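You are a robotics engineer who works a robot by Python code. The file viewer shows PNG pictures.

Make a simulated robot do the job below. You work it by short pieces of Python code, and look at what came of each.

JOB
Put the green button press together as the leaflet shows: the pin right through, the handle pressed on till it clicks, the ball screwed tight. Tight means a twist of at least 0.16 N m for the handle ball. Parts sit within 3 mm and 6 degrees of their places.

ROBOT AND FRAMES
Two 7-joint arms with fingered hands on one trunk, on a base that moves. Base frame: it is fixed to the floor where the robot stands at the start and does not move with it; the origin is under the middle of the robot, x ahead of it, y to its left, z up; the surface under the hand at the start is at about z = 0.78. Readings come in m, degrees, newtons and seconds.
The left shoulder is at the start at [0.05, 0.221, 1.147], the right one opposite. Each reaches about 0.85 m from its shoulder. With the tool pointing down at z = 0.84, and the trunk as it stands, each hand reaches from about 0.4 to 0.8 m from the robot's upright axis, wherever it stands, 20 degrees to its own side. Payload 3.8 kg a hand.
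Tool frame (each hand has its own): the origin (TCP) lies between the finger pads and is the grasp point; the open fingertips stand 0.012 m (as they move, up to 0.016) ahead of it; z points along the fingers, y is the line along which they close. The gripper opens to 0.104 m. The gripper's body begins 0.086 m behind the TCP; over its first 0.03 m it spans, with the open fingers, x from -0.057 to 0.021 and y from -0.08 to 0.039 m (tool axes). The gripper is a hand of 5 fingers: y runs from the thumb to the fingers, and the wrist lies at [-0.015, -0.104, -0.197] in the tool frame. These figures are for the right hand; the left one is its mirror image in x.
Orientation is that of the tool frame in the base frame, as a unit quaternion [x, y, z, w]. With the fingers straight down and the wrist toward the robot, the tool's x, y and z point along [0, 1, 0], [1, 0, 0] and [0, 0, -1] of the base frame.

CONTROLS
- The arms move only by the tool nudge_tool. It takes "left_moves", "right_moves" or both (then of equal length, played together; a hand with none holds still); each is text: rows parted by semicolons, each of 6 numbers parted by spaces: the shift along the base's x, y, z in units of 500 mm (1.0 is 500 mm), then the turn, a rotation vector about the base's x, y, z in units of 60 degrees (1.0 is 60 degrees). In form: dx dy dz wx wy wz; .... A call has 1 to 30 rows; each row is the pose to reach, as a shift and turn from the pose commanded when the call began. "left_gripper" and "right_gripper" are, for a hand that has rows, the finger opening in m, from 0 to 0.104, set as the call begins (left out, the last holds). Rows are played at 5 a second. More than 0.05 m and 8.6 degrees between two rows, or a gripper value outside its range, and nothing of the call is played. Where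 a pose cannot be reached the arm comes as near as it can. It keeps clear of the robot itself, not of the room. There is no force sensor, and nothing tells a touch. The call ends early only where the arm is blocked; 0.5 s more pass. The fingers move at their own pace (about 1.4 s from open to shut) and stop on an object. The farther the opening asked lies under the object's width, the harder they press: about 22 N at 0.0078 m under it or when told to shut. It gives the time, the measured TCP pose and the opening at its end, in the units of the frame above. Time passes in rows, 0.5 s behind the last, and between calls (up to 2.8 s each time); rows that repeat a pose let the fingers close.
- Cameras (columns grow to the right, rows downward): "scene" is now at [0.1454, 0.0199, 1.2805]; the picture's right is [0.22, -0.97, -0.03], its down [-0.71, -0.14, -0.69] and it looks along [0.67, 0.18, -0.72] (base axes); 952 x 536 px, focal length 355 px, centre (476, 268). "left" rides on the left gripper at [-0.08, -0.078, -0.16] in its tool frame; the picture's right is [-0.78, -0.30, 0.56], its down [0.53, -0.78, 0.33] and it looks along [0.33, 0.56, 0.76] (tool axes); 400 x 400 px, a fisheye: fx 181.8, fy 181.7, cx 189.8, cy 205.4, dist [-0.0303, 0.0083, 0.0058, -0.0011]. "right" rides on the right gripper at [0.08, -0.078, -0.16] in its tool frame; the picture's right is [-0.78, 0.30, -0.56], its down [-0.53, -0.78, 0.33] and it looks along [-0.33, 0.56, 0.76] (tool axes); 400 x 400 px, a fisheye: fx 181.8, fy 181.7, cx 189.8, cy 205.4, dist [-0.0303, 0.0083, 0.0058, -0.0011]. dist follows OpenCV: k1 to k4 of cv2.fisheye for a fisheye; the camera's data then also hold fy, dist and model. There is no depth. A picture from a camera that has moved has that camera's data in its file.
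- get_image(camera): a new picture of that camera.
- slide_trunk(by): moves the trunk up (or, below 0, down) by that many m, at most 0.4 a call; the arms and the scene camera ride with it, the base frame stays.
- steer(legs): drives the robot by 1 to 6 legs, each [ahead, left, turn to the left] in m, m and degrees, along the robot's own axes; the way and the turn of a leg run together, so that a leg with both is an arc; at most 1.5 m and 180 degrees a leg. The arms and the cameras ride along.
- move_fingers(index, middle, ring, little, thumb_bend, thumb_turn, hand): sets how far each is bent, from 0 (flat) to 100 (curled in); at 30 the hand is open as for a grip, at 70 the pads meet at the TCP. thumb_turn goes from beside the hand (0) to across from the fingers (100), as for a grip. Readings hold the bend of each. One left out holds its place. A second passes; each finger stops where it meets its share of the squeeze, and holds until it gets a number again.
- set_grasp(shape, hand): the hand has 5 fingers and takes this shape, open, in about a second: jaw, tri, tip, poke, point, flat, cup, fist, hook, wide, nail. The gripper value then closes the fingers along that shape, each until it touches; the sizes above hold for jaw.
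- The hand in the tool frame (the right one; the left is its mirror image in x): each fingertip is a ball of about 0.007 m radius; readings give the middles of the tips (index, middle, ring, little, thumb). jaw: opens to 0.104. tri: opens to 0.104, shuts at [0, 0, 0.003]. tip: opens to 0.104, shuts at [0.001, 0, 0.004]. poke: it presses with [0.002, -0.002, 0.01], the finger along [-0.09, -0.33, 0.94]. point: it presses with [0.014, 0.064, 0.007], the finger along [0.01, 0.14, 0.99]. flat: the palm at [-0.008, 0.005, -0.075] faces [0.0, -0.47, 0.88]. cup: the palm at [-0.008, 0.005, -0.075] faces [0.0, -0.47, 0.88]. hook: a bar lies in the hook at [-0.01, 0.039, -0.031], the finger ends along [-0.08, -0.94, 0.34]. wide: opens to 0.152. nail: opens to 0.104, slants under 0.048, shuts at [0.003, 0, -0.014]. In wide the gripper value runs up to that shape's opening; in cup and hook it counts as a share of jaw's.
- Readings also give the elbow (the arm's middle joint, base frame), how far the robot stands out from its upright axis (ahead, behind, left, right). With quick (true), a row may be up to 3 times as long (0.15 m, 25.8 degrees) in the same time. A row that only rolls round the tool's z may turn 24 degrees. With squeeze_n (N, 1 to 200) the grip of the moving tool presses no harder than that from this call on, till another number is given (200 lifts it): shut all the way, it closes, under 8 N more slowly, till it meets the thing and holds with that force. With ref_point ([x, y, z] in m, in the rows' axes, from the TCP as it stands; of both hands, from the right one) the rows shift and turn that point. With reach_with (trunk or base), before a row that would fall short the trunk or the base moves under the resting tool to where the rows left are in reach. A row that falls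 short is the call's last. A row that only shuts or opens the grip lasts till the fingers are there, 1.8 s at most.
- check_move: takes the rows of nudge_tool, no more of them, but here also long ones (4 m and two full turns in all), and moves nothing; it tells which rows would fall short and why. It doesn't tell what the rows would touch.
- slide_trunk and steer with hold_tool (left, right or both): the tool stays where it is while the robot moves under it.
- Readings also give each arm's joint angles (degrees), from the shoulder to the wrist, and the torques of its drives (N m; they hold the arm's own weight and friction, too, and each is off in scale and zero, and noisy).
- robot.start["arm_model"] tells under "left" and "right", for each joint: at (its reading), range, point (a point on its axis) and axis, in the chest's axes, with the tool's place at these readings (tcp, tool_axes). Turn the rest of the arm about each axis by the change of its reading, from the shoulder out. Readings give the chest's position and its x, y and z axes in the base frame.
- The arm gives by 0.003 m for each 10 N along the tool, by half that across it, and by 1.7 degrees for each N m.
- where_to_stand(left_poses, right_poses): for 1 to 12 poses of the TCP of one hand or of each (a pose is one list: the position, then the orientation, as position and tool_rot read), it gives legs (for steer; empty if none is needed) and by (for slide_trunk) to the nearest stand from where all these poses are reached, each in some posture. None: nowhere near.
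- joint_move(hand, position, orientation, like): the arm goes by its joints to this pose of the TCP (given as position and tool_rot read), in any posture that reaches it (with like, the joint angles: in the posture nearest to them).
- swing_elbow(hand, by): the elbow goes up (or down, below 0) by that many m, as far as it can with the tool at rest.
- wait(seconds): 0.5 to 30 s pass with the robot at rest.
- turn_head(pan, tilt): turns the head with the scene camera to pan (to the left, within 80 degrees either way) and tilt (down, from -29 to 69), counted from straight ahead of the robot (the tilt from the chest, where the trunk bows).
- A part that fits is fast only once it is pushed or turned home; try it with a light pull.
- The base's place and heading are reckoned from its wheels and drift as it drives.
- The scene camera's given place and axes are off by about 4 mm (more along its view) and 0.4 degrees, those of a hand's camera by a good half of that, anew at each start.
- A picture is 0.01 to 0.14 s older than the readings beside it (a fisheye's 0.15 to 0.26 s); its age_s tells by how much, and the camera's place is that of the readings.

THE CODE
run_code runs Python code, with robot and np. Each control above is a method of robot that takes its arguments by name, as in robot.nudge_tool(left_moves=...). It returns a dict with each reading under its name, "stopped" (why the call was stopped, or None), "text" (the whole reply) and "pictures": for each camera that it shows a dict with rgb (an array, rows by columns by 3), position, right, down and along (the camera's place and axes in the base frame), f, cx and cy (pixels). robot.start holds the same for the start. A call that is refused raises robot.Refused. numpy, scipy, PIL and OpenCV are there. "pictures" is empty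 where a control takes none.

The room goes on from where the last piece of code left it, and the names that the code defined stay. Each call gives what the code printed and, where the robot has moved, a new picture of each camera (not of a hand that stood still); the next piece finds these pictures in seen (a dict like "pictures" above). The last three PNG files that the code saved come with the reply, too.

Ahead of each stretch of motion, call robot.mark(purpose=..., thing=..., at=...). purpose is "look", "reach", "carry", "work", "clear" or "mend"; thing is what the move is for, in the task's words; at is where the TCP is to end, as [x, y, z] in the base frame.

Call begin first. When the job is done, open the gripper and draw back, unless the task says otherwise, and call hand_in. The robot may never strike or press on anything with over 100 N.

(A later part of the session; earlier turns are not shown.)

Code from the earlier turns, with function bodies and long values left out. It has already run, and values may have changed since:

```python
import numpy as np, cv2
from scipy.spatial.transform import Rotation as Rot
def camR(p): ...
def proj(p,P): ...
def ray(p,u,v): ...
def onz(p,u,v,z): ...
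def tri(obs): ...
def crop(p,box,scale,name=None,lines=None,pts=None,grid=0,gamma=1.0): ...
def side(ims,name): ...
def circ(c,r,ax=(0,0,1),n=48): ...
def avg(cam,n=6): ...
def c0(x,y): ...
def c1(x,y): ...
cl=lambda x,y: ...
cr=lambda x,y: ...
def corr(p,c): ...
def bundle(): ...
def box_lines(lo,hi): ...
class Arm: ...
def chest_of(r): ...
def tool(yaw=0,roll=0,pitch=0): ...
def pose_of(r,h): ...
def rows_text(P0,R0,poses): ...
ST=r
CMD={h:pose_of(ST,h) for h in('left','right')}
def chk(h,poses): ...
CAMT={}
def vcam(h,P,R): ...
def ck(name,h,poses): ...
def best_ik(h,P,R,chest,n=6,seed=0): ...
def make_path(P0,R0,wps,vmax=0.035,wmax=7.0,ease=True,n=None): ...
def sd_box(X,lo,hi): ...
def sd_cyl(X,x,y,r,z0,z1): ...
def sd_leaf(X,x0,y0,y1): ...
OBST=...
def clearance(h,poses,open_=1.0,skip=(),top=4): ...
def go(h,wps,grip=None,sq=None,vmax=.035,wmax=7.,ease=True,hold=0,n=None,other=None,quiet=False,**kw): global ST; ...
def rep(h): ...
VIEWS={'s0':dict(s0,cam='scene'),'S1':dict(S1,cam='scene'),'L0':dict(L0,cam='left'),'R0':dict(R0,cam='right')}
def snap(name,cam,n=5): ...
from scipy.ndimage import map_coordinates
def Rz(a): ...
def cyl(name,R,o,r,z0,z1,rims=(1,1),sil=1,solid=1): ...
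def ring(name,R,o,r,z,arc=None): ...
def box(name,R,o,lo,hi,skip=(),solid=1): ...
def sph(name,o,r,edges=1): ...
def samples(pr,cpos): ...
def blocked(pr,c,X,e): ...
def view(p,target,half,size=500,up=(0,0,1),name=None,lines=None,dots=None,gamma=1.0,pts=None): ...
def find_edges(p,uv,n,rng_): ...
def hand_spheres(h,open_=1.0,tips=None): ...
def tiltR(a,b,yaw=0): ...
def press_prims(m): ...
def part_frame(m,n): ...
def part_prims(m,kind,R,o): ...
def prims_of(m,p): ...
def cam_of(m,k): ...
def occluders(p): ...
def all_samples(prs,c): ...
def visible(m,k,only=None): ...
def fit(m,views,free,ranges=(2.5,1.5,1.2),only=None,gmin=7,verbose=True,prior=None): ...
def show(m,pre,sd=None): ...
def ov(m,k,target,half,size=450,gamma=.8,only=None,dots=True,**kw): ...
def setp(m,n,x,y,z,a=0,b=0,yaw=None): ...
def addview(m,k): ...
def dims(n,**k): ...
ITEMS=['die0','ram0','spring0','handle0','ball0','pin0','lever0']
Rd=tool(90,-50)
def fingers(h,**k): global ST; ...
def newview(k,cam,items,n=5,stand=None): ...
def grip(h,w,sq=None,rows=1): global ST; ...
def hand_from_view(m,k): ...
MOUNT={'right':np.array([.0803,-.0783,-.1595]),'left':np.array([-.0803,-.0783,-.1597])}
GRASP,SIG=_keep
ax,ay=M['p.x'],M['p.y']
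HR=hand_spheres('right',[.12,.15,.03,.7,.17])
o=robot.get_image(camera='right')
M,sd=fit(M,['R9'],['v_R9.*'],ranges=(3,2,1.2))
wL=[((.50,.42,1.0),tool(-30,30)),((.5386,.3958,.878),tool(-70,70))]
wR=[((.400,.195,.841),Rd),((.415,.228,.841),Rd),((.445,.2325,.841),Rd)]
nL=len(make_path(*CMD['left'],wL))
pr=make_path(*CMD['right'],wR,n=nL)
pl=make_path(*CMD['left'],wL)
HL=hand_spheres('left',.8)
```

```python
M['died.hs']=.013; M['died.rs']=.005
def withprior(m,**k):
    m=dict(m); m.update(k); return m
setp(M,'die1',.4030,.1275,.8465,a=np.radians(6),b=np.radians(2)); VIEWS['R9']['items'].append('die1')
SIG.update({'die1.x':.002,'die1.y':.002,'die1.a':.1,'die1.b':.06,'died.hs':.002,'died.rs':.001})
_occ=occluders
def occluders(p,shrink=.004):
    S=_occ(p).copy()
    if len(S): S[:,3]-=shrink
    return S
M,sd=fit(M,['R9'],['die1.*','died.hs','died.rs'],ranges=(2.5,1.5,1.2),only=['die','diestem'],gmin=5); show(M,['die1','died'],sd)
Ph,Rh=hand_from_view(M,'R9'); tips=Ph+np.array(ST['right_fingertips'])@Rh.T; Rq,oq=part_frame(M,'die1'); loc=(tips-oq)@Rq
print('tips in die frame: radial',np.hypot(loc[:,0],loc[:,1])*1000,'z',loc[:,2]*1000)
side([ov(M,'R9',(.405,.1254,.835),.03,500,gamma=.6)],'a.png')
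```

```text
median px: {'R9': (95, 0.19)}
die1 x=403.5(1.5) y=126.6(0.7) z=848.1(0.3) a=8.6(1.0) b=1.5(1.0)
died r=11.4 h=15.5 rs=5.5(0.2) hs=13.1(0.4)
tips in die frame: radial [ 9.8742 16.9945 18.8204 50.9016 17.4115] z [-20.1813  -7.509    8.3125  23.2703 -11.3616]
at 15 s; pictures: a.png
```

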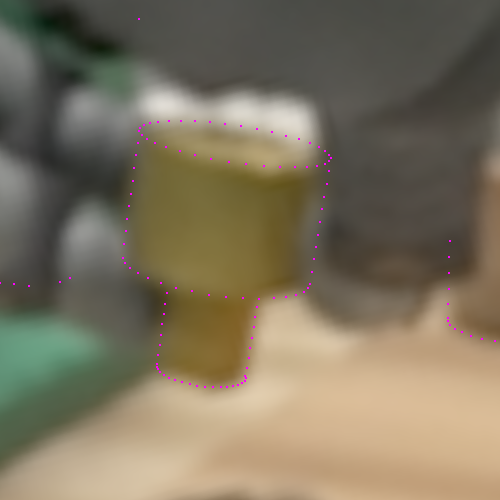

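```python
def T(P,R): X=np.eye(4); X[:3,:3]=R; X[:3,3]=P; return X
def unT(X): return X[:3,3].copy(),X[:3,:3].copy()
Rq,oq=part_frame(M,'die1'); INH=np.linalg.inv(T(Ph,Rh))@T(oq,Rq)
def hand_for(o,R,inh): return unT(T(o,R)@np.linalg.inv(inh))
Pt,Rt=hand_for(np.array([.4475,.2355,.8465]),np.eye(3),INH); Rt=Rt@Rh.T@CMD['right'][1]; Pt=Pt+[-.0003,-.0008,.002]
print(Pt,Rt)
wR=[((.400,.195,Pt[2]+.001),Rt),((.415,Pt[1]-.004,Pt[2]),Rt),(Pt,Rt)]
pr=make_path(*CMD['right'],wR,n=nL); print(clearance('right',pr,[.12,.15,.03,.7,.17]),clearance('right',[(Pt+[.0075,0,0],Rt),(Pt+[.0075,0,-.013],Rt)],[.12,.15,.03,.7,.17]))
ck('r','right',wR)
```

```text
[0.4466 0.2334 0.8372] [[-0.6231  0.0019  0.7822]
 [-0.1155  0.9888 -0.0945]
 [-0.7736 -0.1492 -0.6159]]
[('guide', 7, 16), ('boss', 7, 15), ('arm', 17, 16), ('base', 21, 12)] [('boss', -6, 1), ('guide', 7, 0), ('base', 8, 1), ('arm', 17, 0)]
r : every row is in reach
at 15 s; pictures: scene
```

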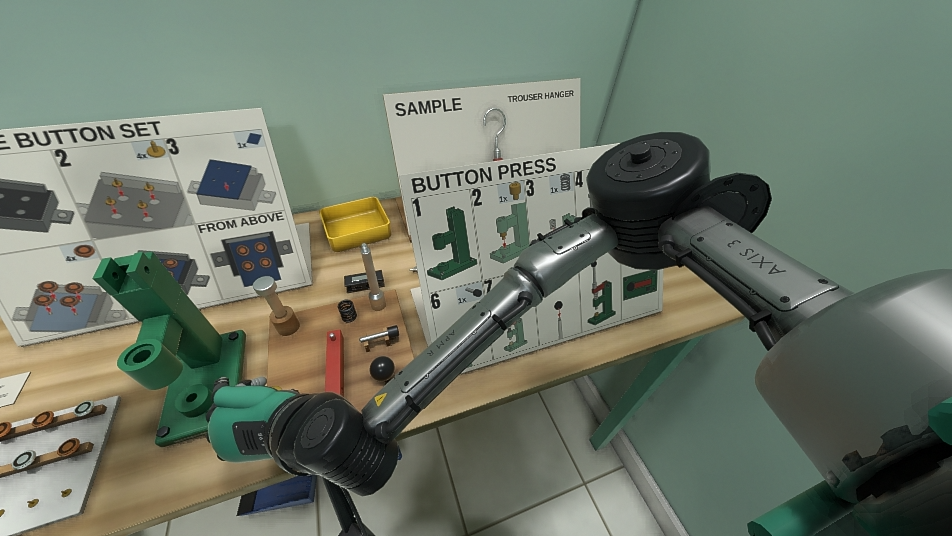

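```python
robot.mark(purpose="carry", thing="die", at=[float(v) for v in Pt])
go('left',wL,grip=0.06,other=dict(wps=wR)); rep('right'); print(ST['right_fingertips'])
REST=[i for i in ITEMS if i!='die0']
newview('R10','right',REST); newview('L1','left',REST)
M,sd=fit(M,['R10','L1'],['v_R10.*','v_L1.*'],ranges=(3,2,1.2)); show(M,['v_R10','v_L1'],sd)
Ph,Rh=hand_from_view(M,'R10'); print(Ph); o_,R_=unT(T(Ph,Rh)@INH); rv=Rot.from_matrix(R_).as_rotvec(); setp(M,'die2',*o_,rv[0],rv[1])
for k in('R10','L1'): VIEWS[k]['items'].append('die2')
tips=Ph+np.array(ST['right_fingertips'])@Rh.T
side([ov(M,k,(.452,.2355,.832),.045,700,gamma=.6,pts=list(tips)) for k in('R10','L1')],'a.png')
```

```text
left t 18.8 pos [0.5392 0.3935 0.8784] err mm [ 0.6 -2.3  0.4] rot err [-0.28  0.05  0.06] w 0.0611 q [-17.9, 56.8, 12.9, 111.3, 88.2, -14.4, -110.4] chest z 1.1523
right t 18.8 pos [0.4485 0.2336 0.8386] err mm [1.9 0.2 1.4] rot err [ 0.22  0.39 -0.  ] w 0.0165 q [78.3, -3.5, -100.5, 91.4, 16.5, -59.7, 6.0] chest z 1.1523
[[0.0059, 0.0123, 0.004], [-0.0111, 0.0145, 0.0042], [-0.0273, 0.0075, -0.0009], [-0.0433, 0.0435, -0.0126], [-0.0005, -0.0175, 0.0034]]
median px: {'R10': (443, 0.31), 'L1': (467, 0.47)}
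v_R10 c0=-0.6(1.4) c1=1.3(1.4) c2=-0.9(0.9) c3=0.4(0.3) c4=-0.4(0.3) c5=-0.6(0.4)
v_L1 c0=1.7(1.2) c1=-1.8(1.4) c2=3.6(1.0) c3=0.6(0.4) c4=1.9(0.3) c5=-0.4(0.4)
[0.4472 0.2345 0.836 ]
at 19 s; pictures: scene, right, left, a.png
```

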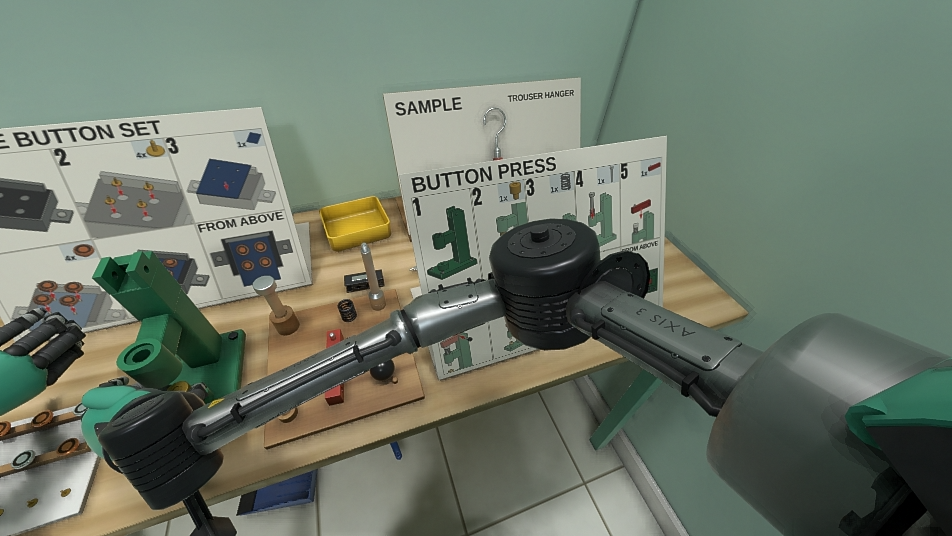

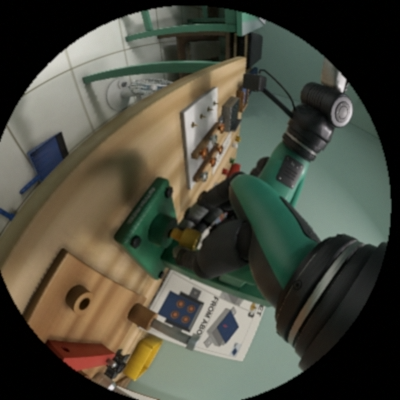

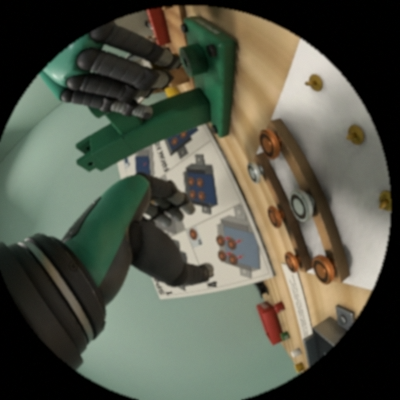

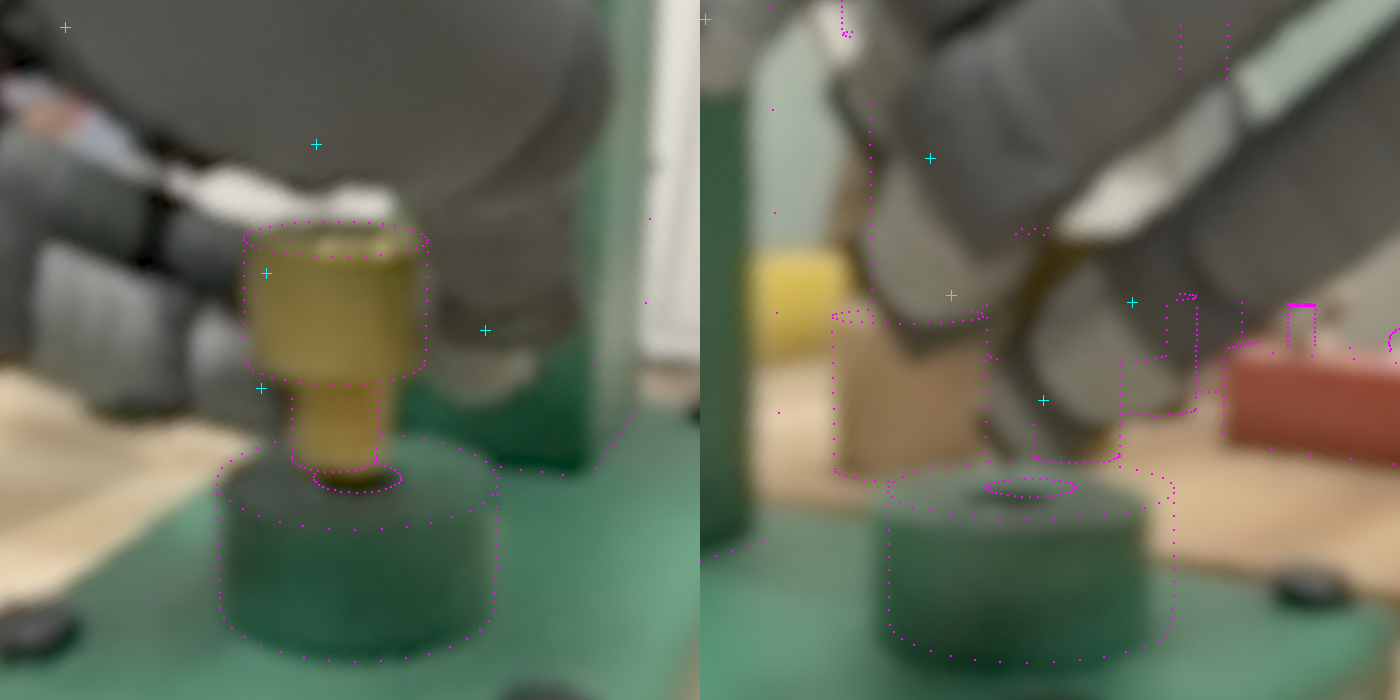

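```python
src=open('lib.py').read()
src=src.replace("""ok&=np.linalg.norm(c+t[:,None]*d-s[:3],axis=1)>s[3]""","""ok&=np.linalg.norm(c+t[:,None]*d-s[:3],axis=1)>s[3]-held""")
src=src.replace("""    d=X-c
    for s in occluders(p):""","""    d=X-c; held=np.array([pr.get('item')==p.get('held','-') for pr in prs])[idx]*p.get('shrink',.003)
    for s in occluders(p):""")
open('lib.py','w').write(src); _keep=(GRASP,SIG); exec(src); GRASP,SIG=_keep
for k,it in(('R9','die1'),('R10','die2'),('L1','die2')): VIEWS[k]['held']=it
for k in('R10','L1'): VIEWS[k]['drop']=['die','diestem']
for i in range(6): M['v_L1.c%d'%i]=0
M,sd=fit(M,['L1'],['v_L1.*'],ranges=(4,3,2,1.5)); show(M,['v_L1'],sd)
side([ov(M,'L1',(.49,.2355,.88),.12,800,gamma=.7),ov(M,'L1',(.452,.2355,.832),.045,700,gamma=.6)],'a.png')
```

```text
median px: {'L1': (425, 0.48)}
v_L1 c0=1.5(1.2) c1=-1.2(1.4) c2=3.5(1.0) c3=0.7(0.4) c4=2.1(0.4) c5=-0.3(0.4)
at 19 s; pictures: a.png
```

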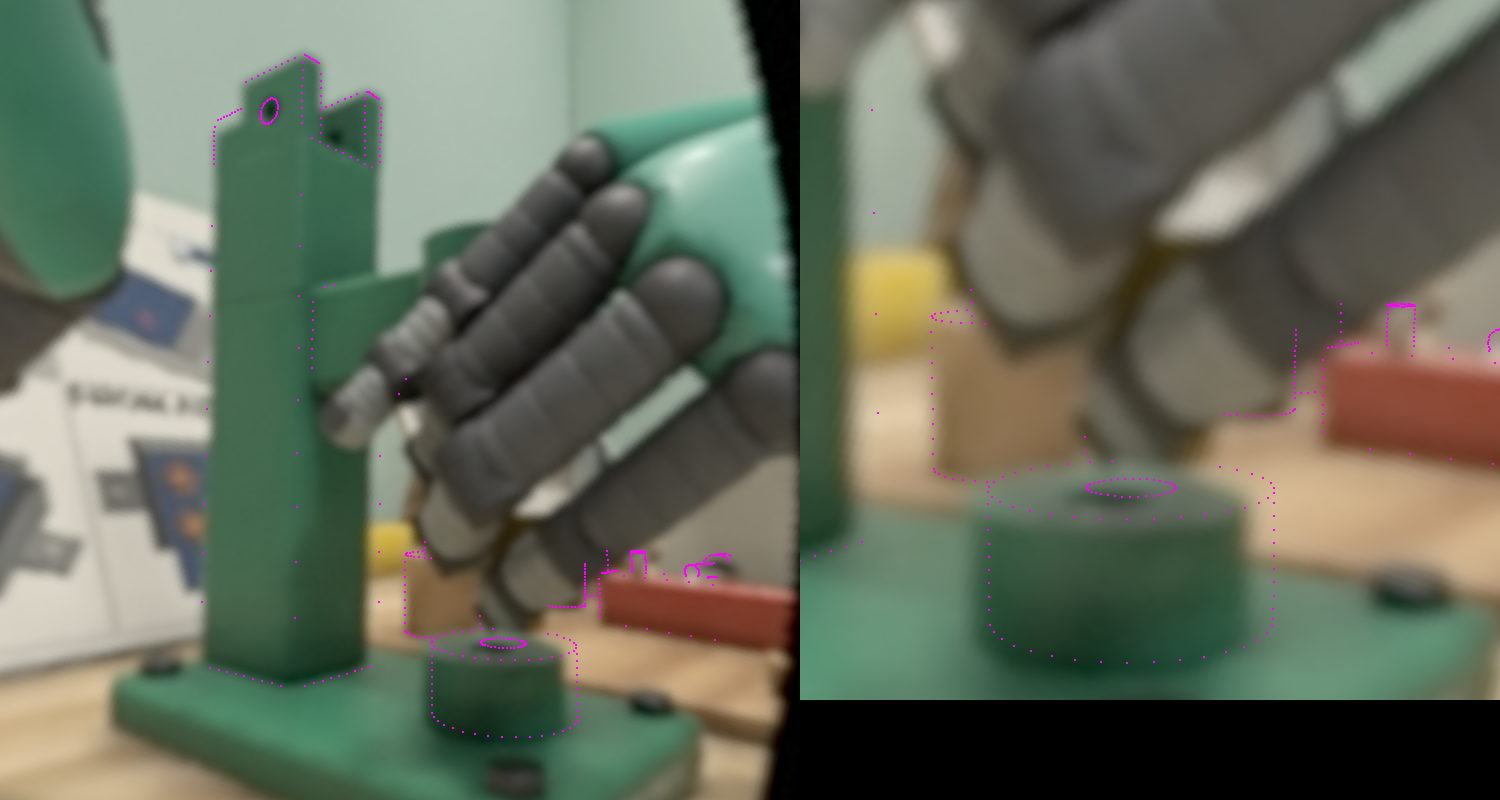

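```python
lib9=r'''
def edge_score(m,k,only=None):
    p=VIEWS[k]
    if 'grad' not in p:
        a=cv2.GaussianBlur(p['rgb'].astype(np.float32),(0,0),.6); p['grad']=(cv2.Sobel(a,-1,1,0,ksize=3)/8,cv2.Sobel(a,-1,0,1,ksize=3)/8)
    X,uv,n,ok,_=visible(m,k,only); X=X[ok]; n=n[ok]; q0=cam_of(m,k)
    def sc(c):
        uv=(proj(corr(q0,c),X)-.5).astype(np.float32)
        gx=cv2.remap(p['grad'][0],uv[:,:1],uv[:,1:],cv2.INTER_LINEAR)[:,0]; gy=cv2.remap(p['grad'][1],uv[:,:1],uv[:,1:],cv2.INTER_LINEAR)[:,0]
        return np.sqrt(np.linalg.norm(gx*n[:,:1]+gy*n[:,1:],axis=1)).mean()
    return sc
def coarse(m,k,st=.003,sr=.008,N=1500,only=None):
    from scipy.optimize import minimize
    sc=edge_score(m,k,only); rng=np.random.default_rng(0); S=np.array([sr]*3+[st]*3)
    Cs=np.r_[[np.zeros(6)],rng.normal(0,1,(N,6))]; v=np.array([sc(c*S) for c in Cs]); best=None
    for c in Cs[np.argsort(-v)[:8]]:
        o=minimize(lambda c:-sc(c*S)+.002*c@c,c,method='Nelder-Mead',options=dict(maxfev=400,initial_simplex=c+np.r_[[np.zeros(6)],np.eye(6)*.4]))
        if best is None or o.fun<best.fun: best=o
    m=dict(m)
    for i in range(6): m['v_%s.c%d'%(k,i)]+=best.x[i]*S[i]
    print('coarse',k,round(v[0],3),'->',round(-best.fun,3),(best.x*S*1000).round(1))
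    return m
'''
exec(lib9); open('lib.py','a').write(lib9)
M2=coarse(M,'L1',only=['boss','bosshole','column','cheekL','cheekR','back','arm','pinholeL','lever','ramholder','stud'])
show(M2,['v_L1','left'])
side([ov(M2,'L1',(.49,.2355,.88),.12,700,gamma=.7),ov(M2,'L1',(.452,.2355,.832),.045,700,gamma=.6)],'a.png')
```

```text
coarse L1 3.907 -> 4.167 [  2.4 -22.9   1.6  -5.2  -0.6  -3. ]
v_L1 c0=3.9 c1=-24.1 c2=5.1 c3=-4.5 c4=1.5 c5=-3.3
left c0=2.1 c1=6.0 c2=1.0 c3=1.0 c4=0.2 c5=0.4
at 19 s; pictures: a.png
```

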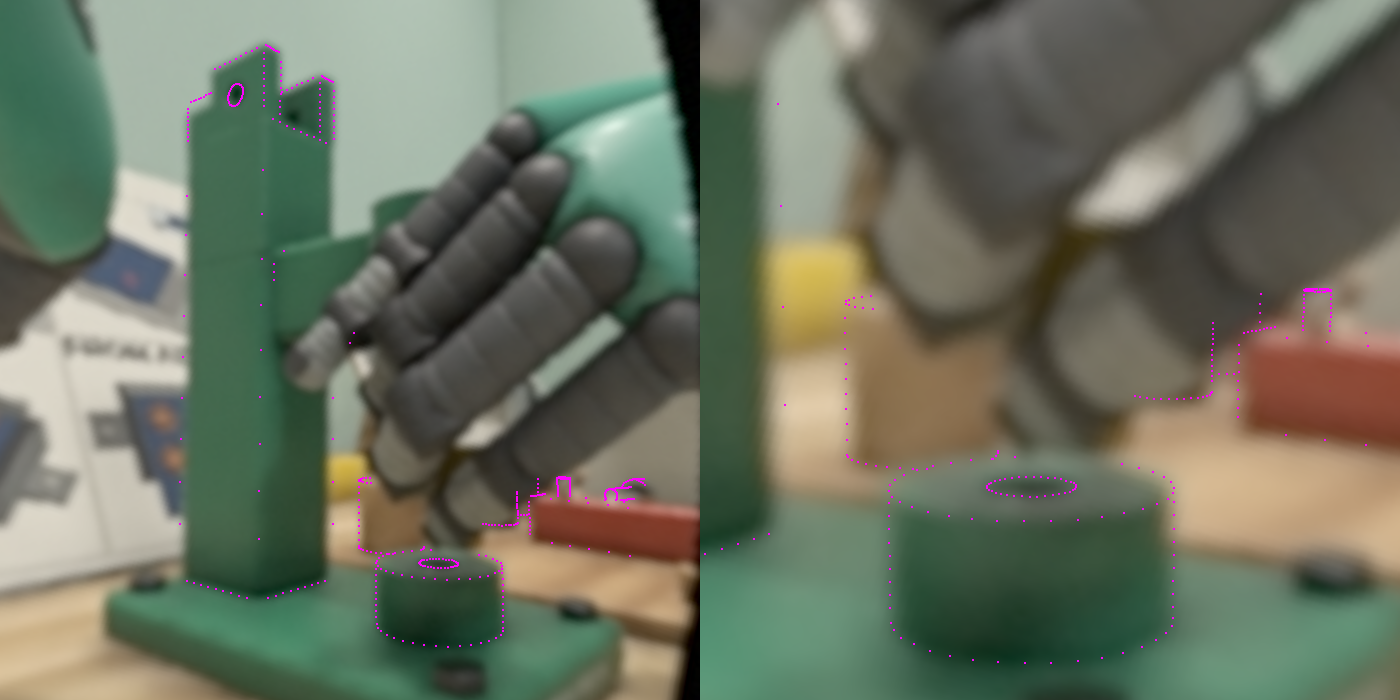

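```python
src=open('lib.py').read()
src=src.replace("p['coef']=[spline_filter(p['rgb'][...,k].astype(float),3) for k in range(3)]","p['coef']=[spline_filter(255*(p['rgb'][...,k].astype(float)/255)**GAM[p['cam']],3) for k in range(3)]")
src=src.replace("""    g=np.linalg.norm(prof[:,4:]-prof[:,:-4],axis=-1); sg=s[2:-2]""","""    ga=GAM[p['cam']]; lv=np.clip(prof.mean((1,2))/255,.003,1)
    g=np.linalg.norm(prof[:,4:]-prof[:,:-4],axis=-1)/(ga*lv**(1-1/ga))[:,None]; sg=s[2:-2]""")
open('lib.py','w').write(src); _keep=(GRASP,SIG); exec(src); GRASP,SIG=_keep
for ga in(1,1.6,2.2,2.8):
    GAM={c:ga for c in('scene','left','right')}
    for p in VIEWS.values(): p.pop('coef',None)
    out=''
    for k in('S1','R1','R2','L1'):
        X,uv,n,ok,names=visible(M2 if k=='L1' else M,k); i=np.where(ok)[0]; off,g=find_edges(VIEWS[k],uv[i],n[i],2.5)
        p=VIEWS[k]; lum=p['rgb'].mean(2); f=lambda t:map_coordinates(lum,((uv[i]+(off+t)[:,None]*n[i]-.5)[:,::-1]).T,order=1)
        con=np.log((f(2)+5)/(f(-2)+5)); s=(g>10)&(np.abs(con)>.35)
        out+=' %s: %.2f(%d)'%(k,np.median(off[s]*np.sign(con[s])),s.sum())
    print(ga,'edge shift toward bright side, px',out)
```

```text
1 edge shift toward bright side, px  S1: 0.07(1037) R1: -0.08(890) R2: -0.08(646) L1: -0.24(354)
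1.6 edge shift toward bright side, px  S1: 0.12(1036) R1: 0.09(898) R2: 0.09(645) L1: 0.01(353)
2.2 edge shift toward bright side, px  S1: 0.16(1029) R1: 0.22(902) R2: 0.22(639) L1: 0.20(351)
2.8 edge shift toward bright side, px  S1: 0.19(1027) R1: 0.32(896) R2: 0.33(635) L1: 0.37(347)
at 19 s; pictures: none, as the robot has not moved
```

```python
V=['s0','S1','L0','R0','R1','R2','R3','R9','R10','L1']; VIEWS['R9']['drop']=['die','diestem']
FREE=['p.*','pd.*','tray.*','hold.*','scene.*','left.*','right.*','died.r','died.h','ramd.*','springd.*','handled.*','balld.*','pind.*','leverd.*']+[n+'.*' for n in ITEMS]+['v_%s.*'%k for k in V]
res={}
for ga in(2.2,1.5):
    GAM={c:ga for c in('scene','left','right')}
    for p in VIEWS.values(): p.pop('coef',None)
    Mx,sd=fit(M2,V,FREE,ranges=(2.2,1.4)); res[ga]=Mx
    show(Mx,['p','pd','tray','die0','died','balld','ramd','leverd','left','right','v_L1','v_R9','v_R10','v_R1','v_R3'])
```

```text
median px: {'s0': (1443, 0.16), 'S1': (1422, 0.16), 'L0': (1239, 0.28), 'R0': (1353, 0.23), 'R1': (1263, 0.2), 'R2': (824, 0.26), 'R3': (584, 0.34), 'R9': (688, 0.28), 'R10': (414, 0.2), 'L1': (454, 0.33)}
p x=454.8 y=235.5 z=814.2 yaw=0.4
pd rb=18.7 zb=-18.2 rh=6.3 rg=19.9 g0=64.3 g1=108.5 rr=13.7 rbo=8.2 g2=104.4 aw=13.1 a0=70.4 a1=101.4 c0=58.6 c1=104.0 c2=90.2 c3=87.9 cw=19.0 sw=10.8 zf=149.8 zt=176.7 zk=166.2 hx=74.2 hz=162.6 hr=4.2 b0=-39.0 b1=112.0 bw=44.0
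tray z=788.6
die0 x=404.6 y=125.0 z=818.0 a=0.0 b=-0.1
died r=11.1 h=15.4 rs=5.5 hs=13.1
balld r=17.6
ramd r=13.6 h=11.5 rs=8.1 L=105.0
leverd L=109.8 w=9.5 h=24.0 sx=-39.0 sr=3.0 sh=10.5 hx=43.5 hz=11.3 hr=4.0
left c0=4.5 c1=-0.3 c2=8.0 c3=0.1 c4=0.5 c5=0.3
right c0=1.4 c1=1.8 c2=-2.4 c3=0.7 c4=-0.3 c5=0.7
v_L1 c0=1.5 c1=-3.2 c2=5.0 c3=-0.3 c4=0.2 c5=-1.1
v_R9 c0=-1.1 c1=0.6 c2=0.5 c3=-1.2 c4=-0.2 c5=0.8
v_R10 c0=-0.1 c1=0.7 c2=-0.4 c3=0.3 c4=-0.2 c5=-0.6
v_R1 c0=1.7 c1=1.3 c2=0.5 c3=-0.7 c4=0.6 c5=-0.1
v_R3 c0=0.3 c1=-1.5 c2=0.9 c3=1.0 c4=0.6 c5=-0.3
median px: {'s0': (1444, 0.16), 'S1': (1421, 0.17), 'L0': (1254, 0.25), 'R0': (1361, 0.23), 'R1': (1263, 0.2), 'R2': (830, 0.28), 'R3': (604, 0.33), 'R9': (701, 0.29), 'R10': (417, 0.22), 'L1': (455, 0.36)}
p x=454.9 y=235.4 z=814.0 yaw=0.3
pd rb=18.7 zb=-17.7 rh=6.1 rg=19.9 g0=64.5 g1=108.4 rr=13.7 rbo=7.9 g2=104.4 aw=13.2 a0=70.3 a1=101.4 c0=58.6 c1=103.7 c2=90.1 c3=87.5 cw=18.9 sw=10.7 zf=150.2 zt=176.7 zk=166.3 hx=74.1 hz=162.6 hr=4.1 b0=-39.0 b1=112.0 bw=44.0
tray z=788.6
die0 x=404.5 y=124.9 z=817.8 a=0.0 b=-0.0
died r=11.3 h=15.4 rs=5.5 hs=13.1
balld r=17.3
ramd r=13.6 h=11.3 rs=8.0 L=105.0
leverd L=109.7 w=9.5 h=23.5 sx=-39.3 sr=3.2 sh=10.4 hx=43.5 hz=11.3 hr=4.0
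left c0=5.0 c1=-0.1 c2=7.1 c3=0.1 c4=0.3 c5=0.1
right c0=1.8 c1=1.9 c2=-2.8 c3=0.6 c4=-0.4 c5=0.7
v_L1 c0=1.5 c1=-3.3 c2=4.9 c3=-0.4 c4=0.4 c5=-1.1
v_R9 c0=-1.3 c1=0.8 c2=0.4 c3=-1.2 c4=-0.2 c5=0.8
v_R10 c0=-0.1 c1=0.7 c2=-0.3 c3=0.3 c4=-0.3 c5=-0.8
v_R1 c0=1.9 c1=1.4 c2=0.5 c3=-0.8 c4=0.7 c5=-0.0
v_R3 c0=0.4 c1=-1.6 c2=0.5 c3=1.0 c4=0.6 c5=-0.3
at 19 s; pictures: none, as the robot has not moved
```

```python
GAM={c:2.2 for c in('scene','left','right')}
for p in VIEWS.values(): p.pop('coef',None)
M=res[2.2]
for k in('R10','L1'): VIEWS[k]['drop']=[]
SIG.update({'die2.x':.003,'die2.y':.003,'die2.a':.05,'die2.b':.05})
M,sd=fit(M,['R10'],['die2.*','died.hs','died.rs'],ranges=(2,1.2),only=['die','diestem'],gmin=5); show(M,['die2','died','p'],sd)
Ph,Rh=hand_from_view(M,'R10'); tips=Ph+np.array(ST['right_fingertips'])@Rh.T; Rq,oq=part_frame(M,'die2'); loc=(tips-oq)@Rq
print('tip of stem',oq+Rq@[0,0,-M['died.h']-M['died.hs']]); print('tips in die frame: radial',np.hypot(loc[:,0],loc[:,1])*1000,'z',loc[:,2]*1000)
VIEWS['L1']['shrink']=.03
side([ov(M,k,(.450,.2355,.827),.028,700,gamma=.6,pts=list(tips),only=['die','diestem','boss','bosshole']) for k in('R10','L1')],'a.png')
```

```text
median px: {'R10': (85, 0.21)}
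die2 x=448.2(2.0) y=234.6(0.9) z=848.5(0.5) a=1.0(0.9) b=-1.9(1.1)
died r=11.1 h=15.4 rs=5.8(0.3) hs=13.3(0.5)
p x=454.8 y=235.5 z=814.2 yaw=0.4
tip of stem [0.4492 0.2351 0.8199]
tips in die frame: radial [10.5882 17.2627 18.911  52.007  18.2457] z [-21.3507  -9.134    7.3947  21.0422 -11.3412]
at 19 s; pictures: a.png
```

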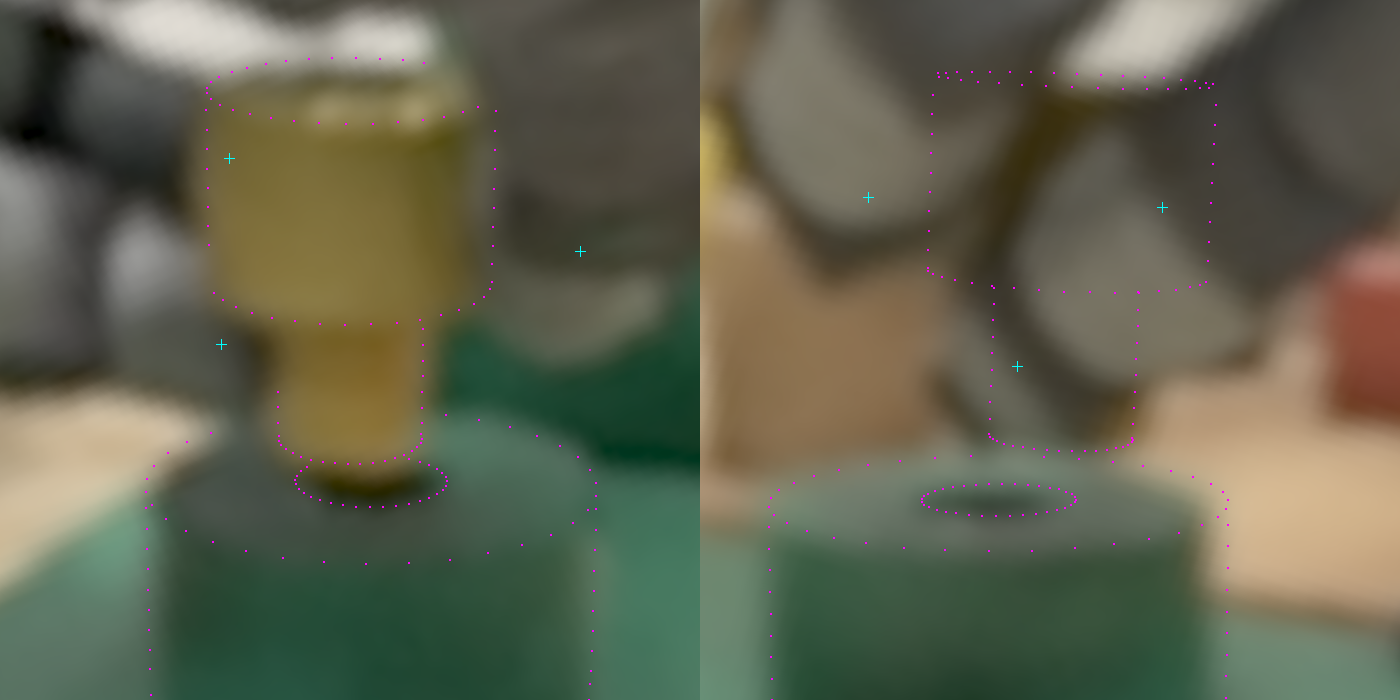

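```python
def refit_held(kind_item,views,prev_item,prev_view,hand,items,only,free_extra=(),sig=None,st=None):
    """new pictures, camera fits, then the held part's pose"""
    global M
    for k,cam in views:
        newview(k,cam,items); VIEWS[k]['held']=kind_item
    ks=[k for k,_ in views]
    for k in ks: M=coarse(M,k,st=.001,sr=.002,N=200) if VIEWS[k]['cam']!='scene' else M
    M,sd=fit(M,ks,['v_%s.*'%k for k in ks],ranges=(1.8,1.2))
    kh=[k for k,c in views if c==hand][0]
    Rq,oq=part_frame(M,prev_item); inh=np.linalg.inv(T(*hand_from_view(M,prev_view)))@T(oq,Rq)
    Ph,Rh=hand_from_view(M,kh); o_,R_=unT(T(Ph,Rh)@inh)
    yaw=np.arctan2(R_[1,0],R_[0,0]); rv=Rot.from_matrix(R_@Rz(-yaw)).as_rotvec()
    setp(M,kind_item,*o_,rv[0],rv[1],yaw=yaw if prev_item+'.yaw' in M else None)
    for k in ks: VIEWS[k]['items'].append(kind_item)
    print('hand',Ph,'cmd',CMD[hand][0]); show(M,[kind_item])
    return Ph,Rh
go('right',[(CMD['right'][0]+[.0059,.0007,-.004],CMD['right'][1])],vmax=.004)
Ph,Rh=refit_held('die3',[('R11','right'),('L2','left')],'die2','R10','right',REST,None)
VIEWS['L2']['shrink']=.03
side([ov(M,k,(.4548,.2355,.827),.028,600,gamma=.8,only=['die','diestem','boss','bosshole']) for k in('R11','L2')],'a.png')
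```

```text
right t 19.9 pos [0.4526 0.2339 0.8333] err mm [ 0.1 -0.2  0.1] rot err [-0.04  0.12 -0.24] w 0.0165 q [73.4, -3.0, -96.7, 90.0, 14.0, -59.7, 0.9] chest z 1.1518
coarse R11 3.91 -> 4.822 [-4.  -2.  -2.2 -0.7 -1.5  1. ]
coarse L2 3.704 -> 4.423 [ 0.1  0.2  0.7  3.  -0.5 -2. ]
median px: {'R11': (390, 0.23), 'L2': (416, 0.26)}
hand [0.4536 0.2349 0.8307] cmd [0.4525 0.2341 0.8332]
die3 x=454.4 y=235.3 z=843.2 a=0.9 b=-1.9
at 20 s; pictures: scene, right, a.png
```

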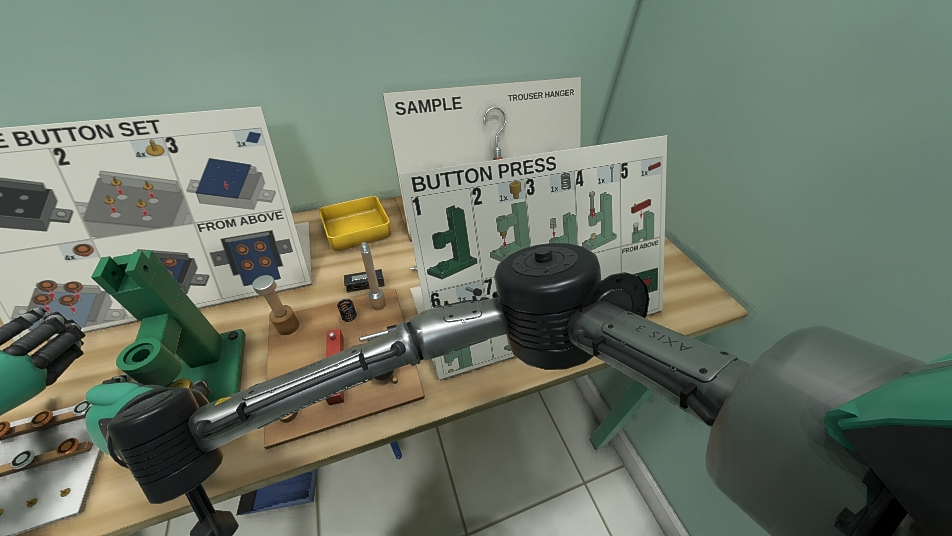

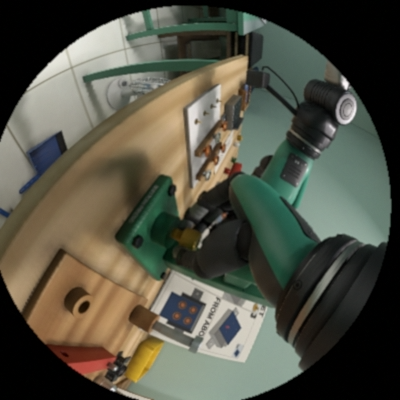

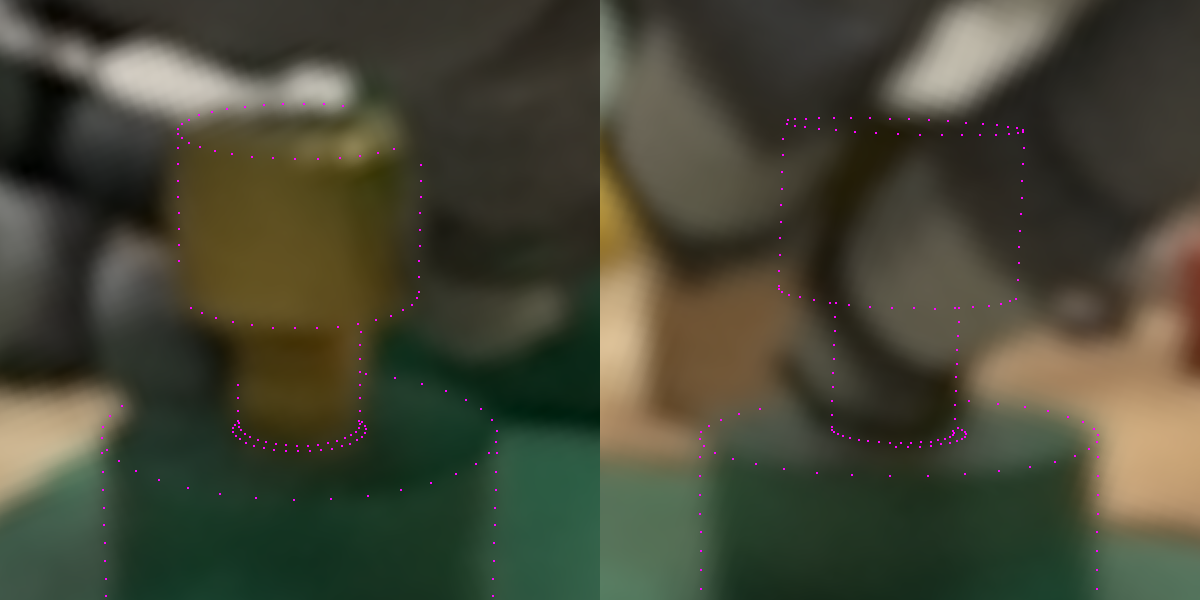

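```python
fingers('right',index=47,ring=50); print(ST['right_fingertips'])
Ph,Rh=refit_held('die4',[('R12','right'),('L3','left')],'die3','R11','right',REST,None)
VIEWS['L3']['shrink']=.03
side([ov(M,k,(.4548,.2355,.827),.028,600,gamma=.7,only=['die','diestem','boss','bosshole']) for k in('R12','L3')],'a.png')
```

```text
stopped None bend [59.0, 63.0, 64.0, 44.0, 63.0, 100.0] w 0.0213 
 [[0.4533 0.2549 0.8251]
 [0.4625 0.2505 0.8374]
 [0.4684 0.2529 0.8516]
 [0.4698 0.2835 0.8685]
 [0.454  0.2194 0.834 ]]
[[0.0039, 0.0217, 0.0038], [-0.0109, 0.0155, 0.0039], [-0.0258, 0.0158, -0.0004], [-0.0433, 0.0435, -0.0126], [0.0006, -0.0148, 0.0024]]
coarse R12 4.276 -> 4.727 [-3.3  0.8 -0.3 -1.   0.2  1.2]
coarse L3 3.622 -> 4.333 [-0.7  0.9  0.3  2.9 -0.4 -1.7]
median px: {'R12': (399, 0.24), 'L3': (412, 0.25)}
hand [0.4533 0.2351 0.8319] cmd [0.4525 0.2341 0.8332]
die4 x=454.0 y=235.6 z=844.4 a=0.8 b=-2.4
at 21 s; pictures: scene, right, a.png
```

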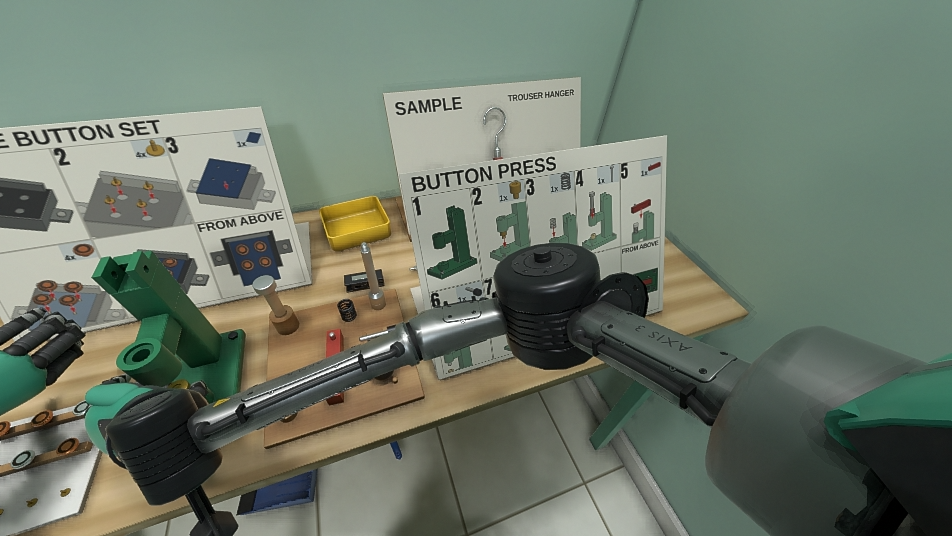

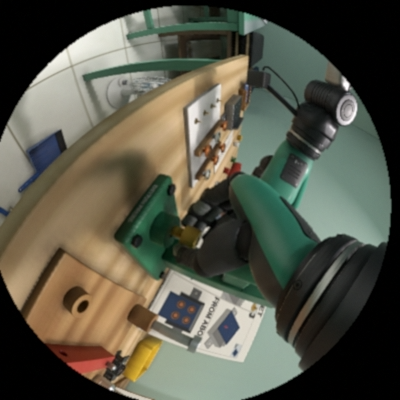

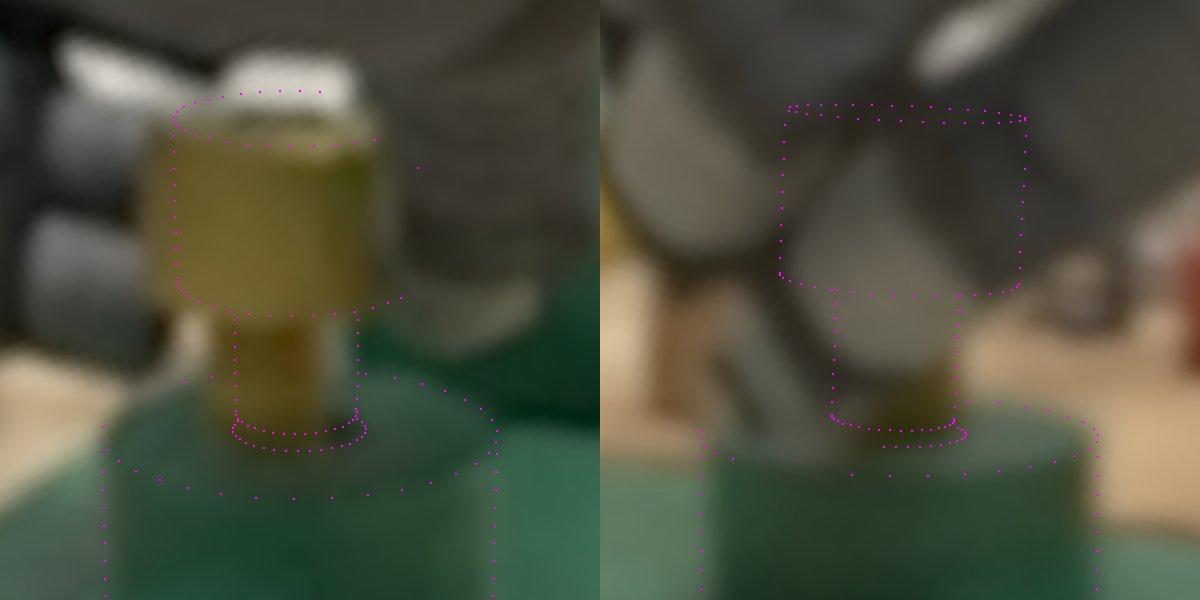

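```python
M['die4.x']-=.0018; M['die4.y']+=.0025; M['die4.z']-=.001; M['died.rs']=.0056
SIG.update({'die4.x':.0015,'die4.y':.0015,'die4.a':.05,'die4.b':.05})
M,sd=fit(M,['R12'],['die4.*'],ranges=(2,1.2),only=['die','diestem'],gmin=4); show(M,['die4'],sd)
Rq,oq=part_frame(M,'die4'); tips=Ph+np.array(ST['right_fingertips'])@Rh.T; loc=(tips-oq)@Rq
print('tip of stem',oq+Rq@[0,0,-M['died.h']-M['died.hs']]); print('tips in die frame: radial',np.hypot(loc[:,0],loc[:,1])*1000,'z',loc[:,2]*1000, 'az',np.degrees(np.arctan2(loc[:,1],loc[:,0])))
side([ov(M,k,(.4548,.2355,.827),.028,600,gamma=.7,only=['die','diestem','boss','bosshole']) for k in('R12','L3')],'a.png')
```

```text
median px: {'R12': (79, 0.3)}
die4 x=452.3(1.2) y=237.7(0.6) z=843.8(0.4) a=1.5(1.0) b=-1.0(1.2)
tip of stem [0.4529 0.2384 0.8152]
tips in die frame: radial [17.6119 17.1671 23.3606 50.7176 17.8998] z [-20.9159  -8.6294   5.3442  21.4366 -11.1433] az [ 86.0124  51.515   43.9554  68.5516 -83.0365]
at 21 s; pictures: a.png
```

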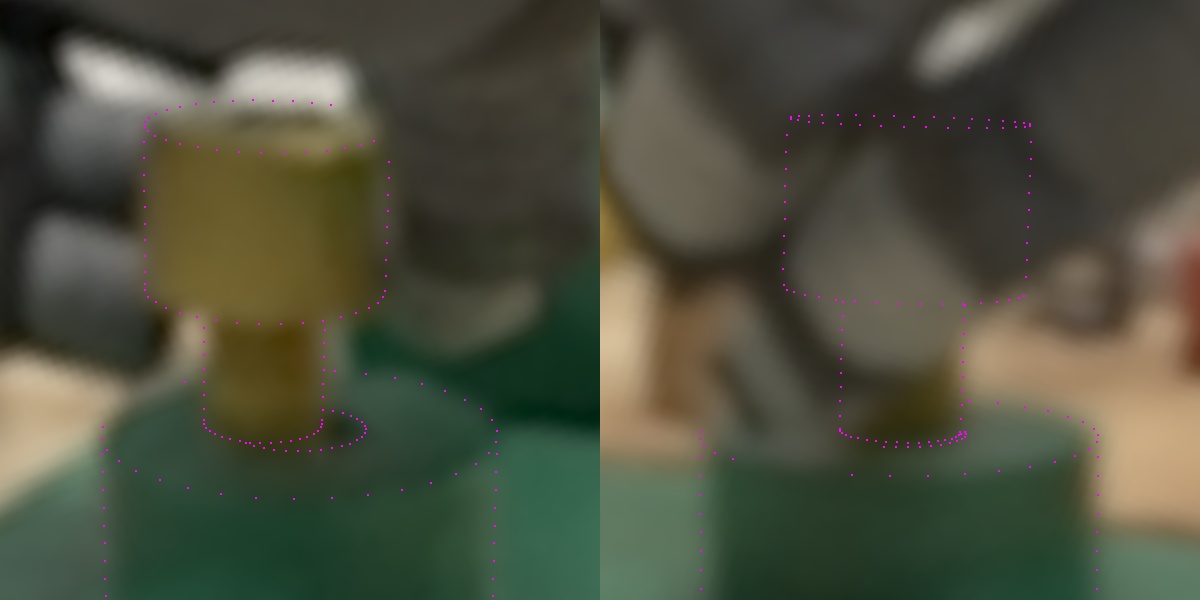

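```python
go('right',[(CMD['right'][0]+[.0019,-.0029,0],CMD['right'][1])]); print(ST['right_bend'],ST['right_fingertips'])
Ph,Rh=refit_held('die5',[('R13','right'),('L4','left')],'die4','R12','right',REST,None)
VIEWS['L4']['shrink']=.03
side([ov(M,k,(.4548,.2355,.827),.028,600,gamma=.7,only=['die','diestem','boss','bosshole']) for k in('R13','L4')],'a.png')
```

```text
right t 21.4 pos [0.4546 0.231  0.8328] err mm [ 0.2 -0.2 -0.4] rot err [-0.04 -0.24 -0.21] w 0.023 q [72.4, -2.4, -96.0, 90.3, 13.2, -59.9, -0.2] chest z 1.1523
[57.0, 63.0, 63.0, 44.0, 64.0, 100.0] [[0.0047, 0.0229, 0.0038], [-0.0109, 0.0155, 0.0039], [-0.026, 0.0174, -0.0009], [-0.0433, 0.0435, -0.0126], [0.0006, -0.0148, 0.0024]]
coarse R13 4.177 -> 4.718 [-1.5  0.1  0.9 -0.2 -1.9  1.2]
coarse L4 3.66 -> 4.357 [-0.7  1.   0.5  3.1 -0.3 -1.7]
median px: {'R13': (392, 0.24), 'L4': (412, 0.24)}
hand [0.4544 0.2328 0.8319] cmd [0.4544 0.2312 0.8332]
die5 x=453.5 y=235.3 z=843.7 a=1.6 b=-0.9
at 21 s; pictures: scene, right, a.png
```

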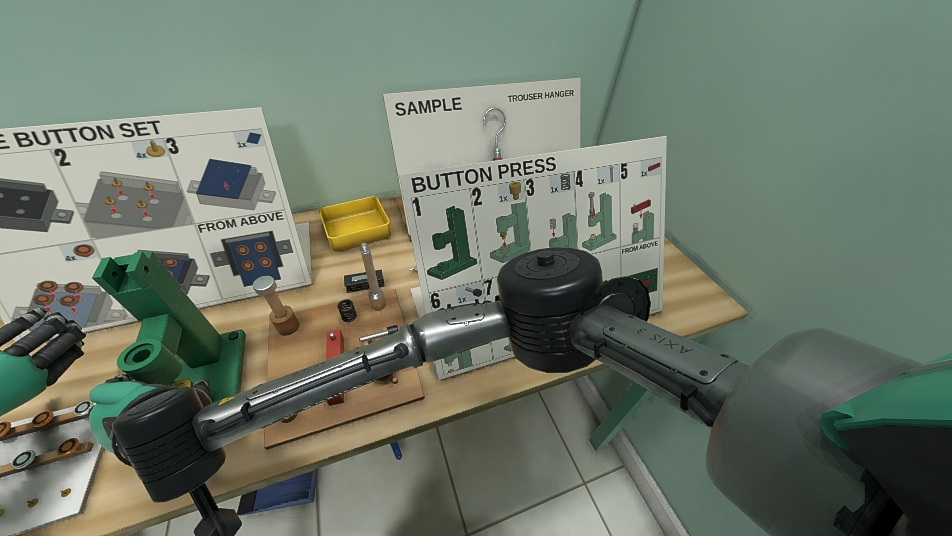

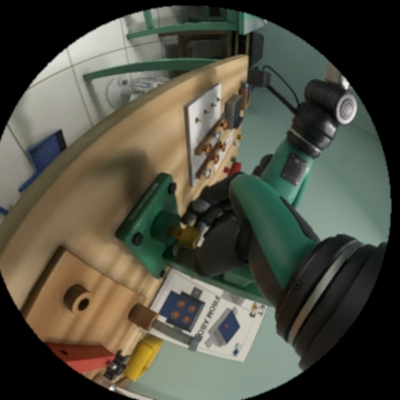

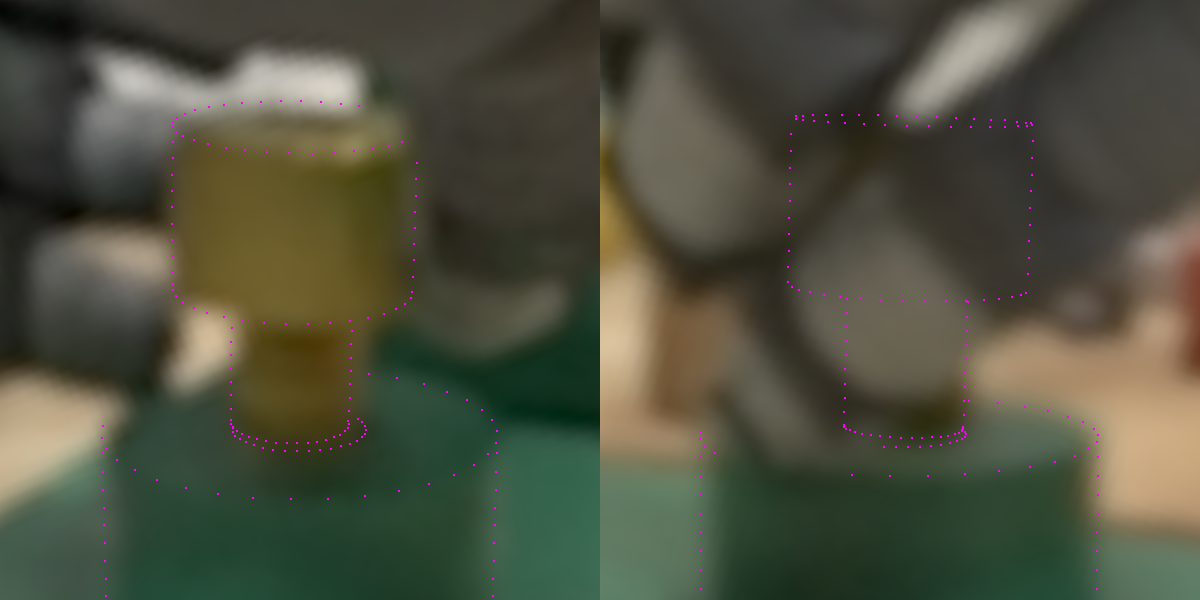

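```python
go('right',[(CMD['right'][0]+[.0003,-.0002,-.003],CMD['right'][1])])
fingers('right',index=38); print(ST['right_fingertips'])
Ph,Rh=refit_held('die6',[('R14','right'),('L5','left')],'die5','R13','right',REST,None)
VIEWS['L5']['shrink']=.03
side([ov(M,k,(.4548,.2355,.827),.028,600,gamma=.7,only=['die','diestem','boss','bosshole']) for k in('R14','L5')],'a.png')
```

```text
right t 22.0 pos [0.4553 0.2309 0.8321] err mm [ 0.6 -0.1  1.9] rot err [ 0.07 -0.24 -0.16] w 0.0227 q [70.0, -2.2, -94.0, 90.2, 11.9, -60.2, -2.4] chest z 1.1515
stopped None bend [40.0, 63.0, 51.0, 44.0, 64.0, 100.0] w 0.0445 
 [[0.4565 0.2753 0.8171]
 [0.465  0.2478 0.8336]
 [0.4726 0.2676 0.8466]
 [0.4723 0.2808 0.8647]
 [0.4565 0.2167 0.8302]]
[[0.0041, 0.0451, 0.0047], [-0.0109, 0.0155, 0.0039], [-0.0279, 0.0332, 0.0], [-0.0433, 0.0435, -0.0126], [0.0006, -0.0148, 0.0024]]
coarse R14 4.244 -> 4.77 [-2.6 -0.3  0.8 -1.5 -0.8  0.9]
coarse L5 3.714 -> 4.49 [-0.6  1.9  0.3  3.4 -0.5 -2. ]
median px: {'R14': (398, 0.27), 'L5': (365, 0.24)}
hand [0.455  0.232  0.8281] cmd [0.4547 0.231  0.8302]
die6 x=454.1 y=234.6 z=840.0 a=1.5 b=-0.9
at 23 s; pictures: scene, right, a.png
```

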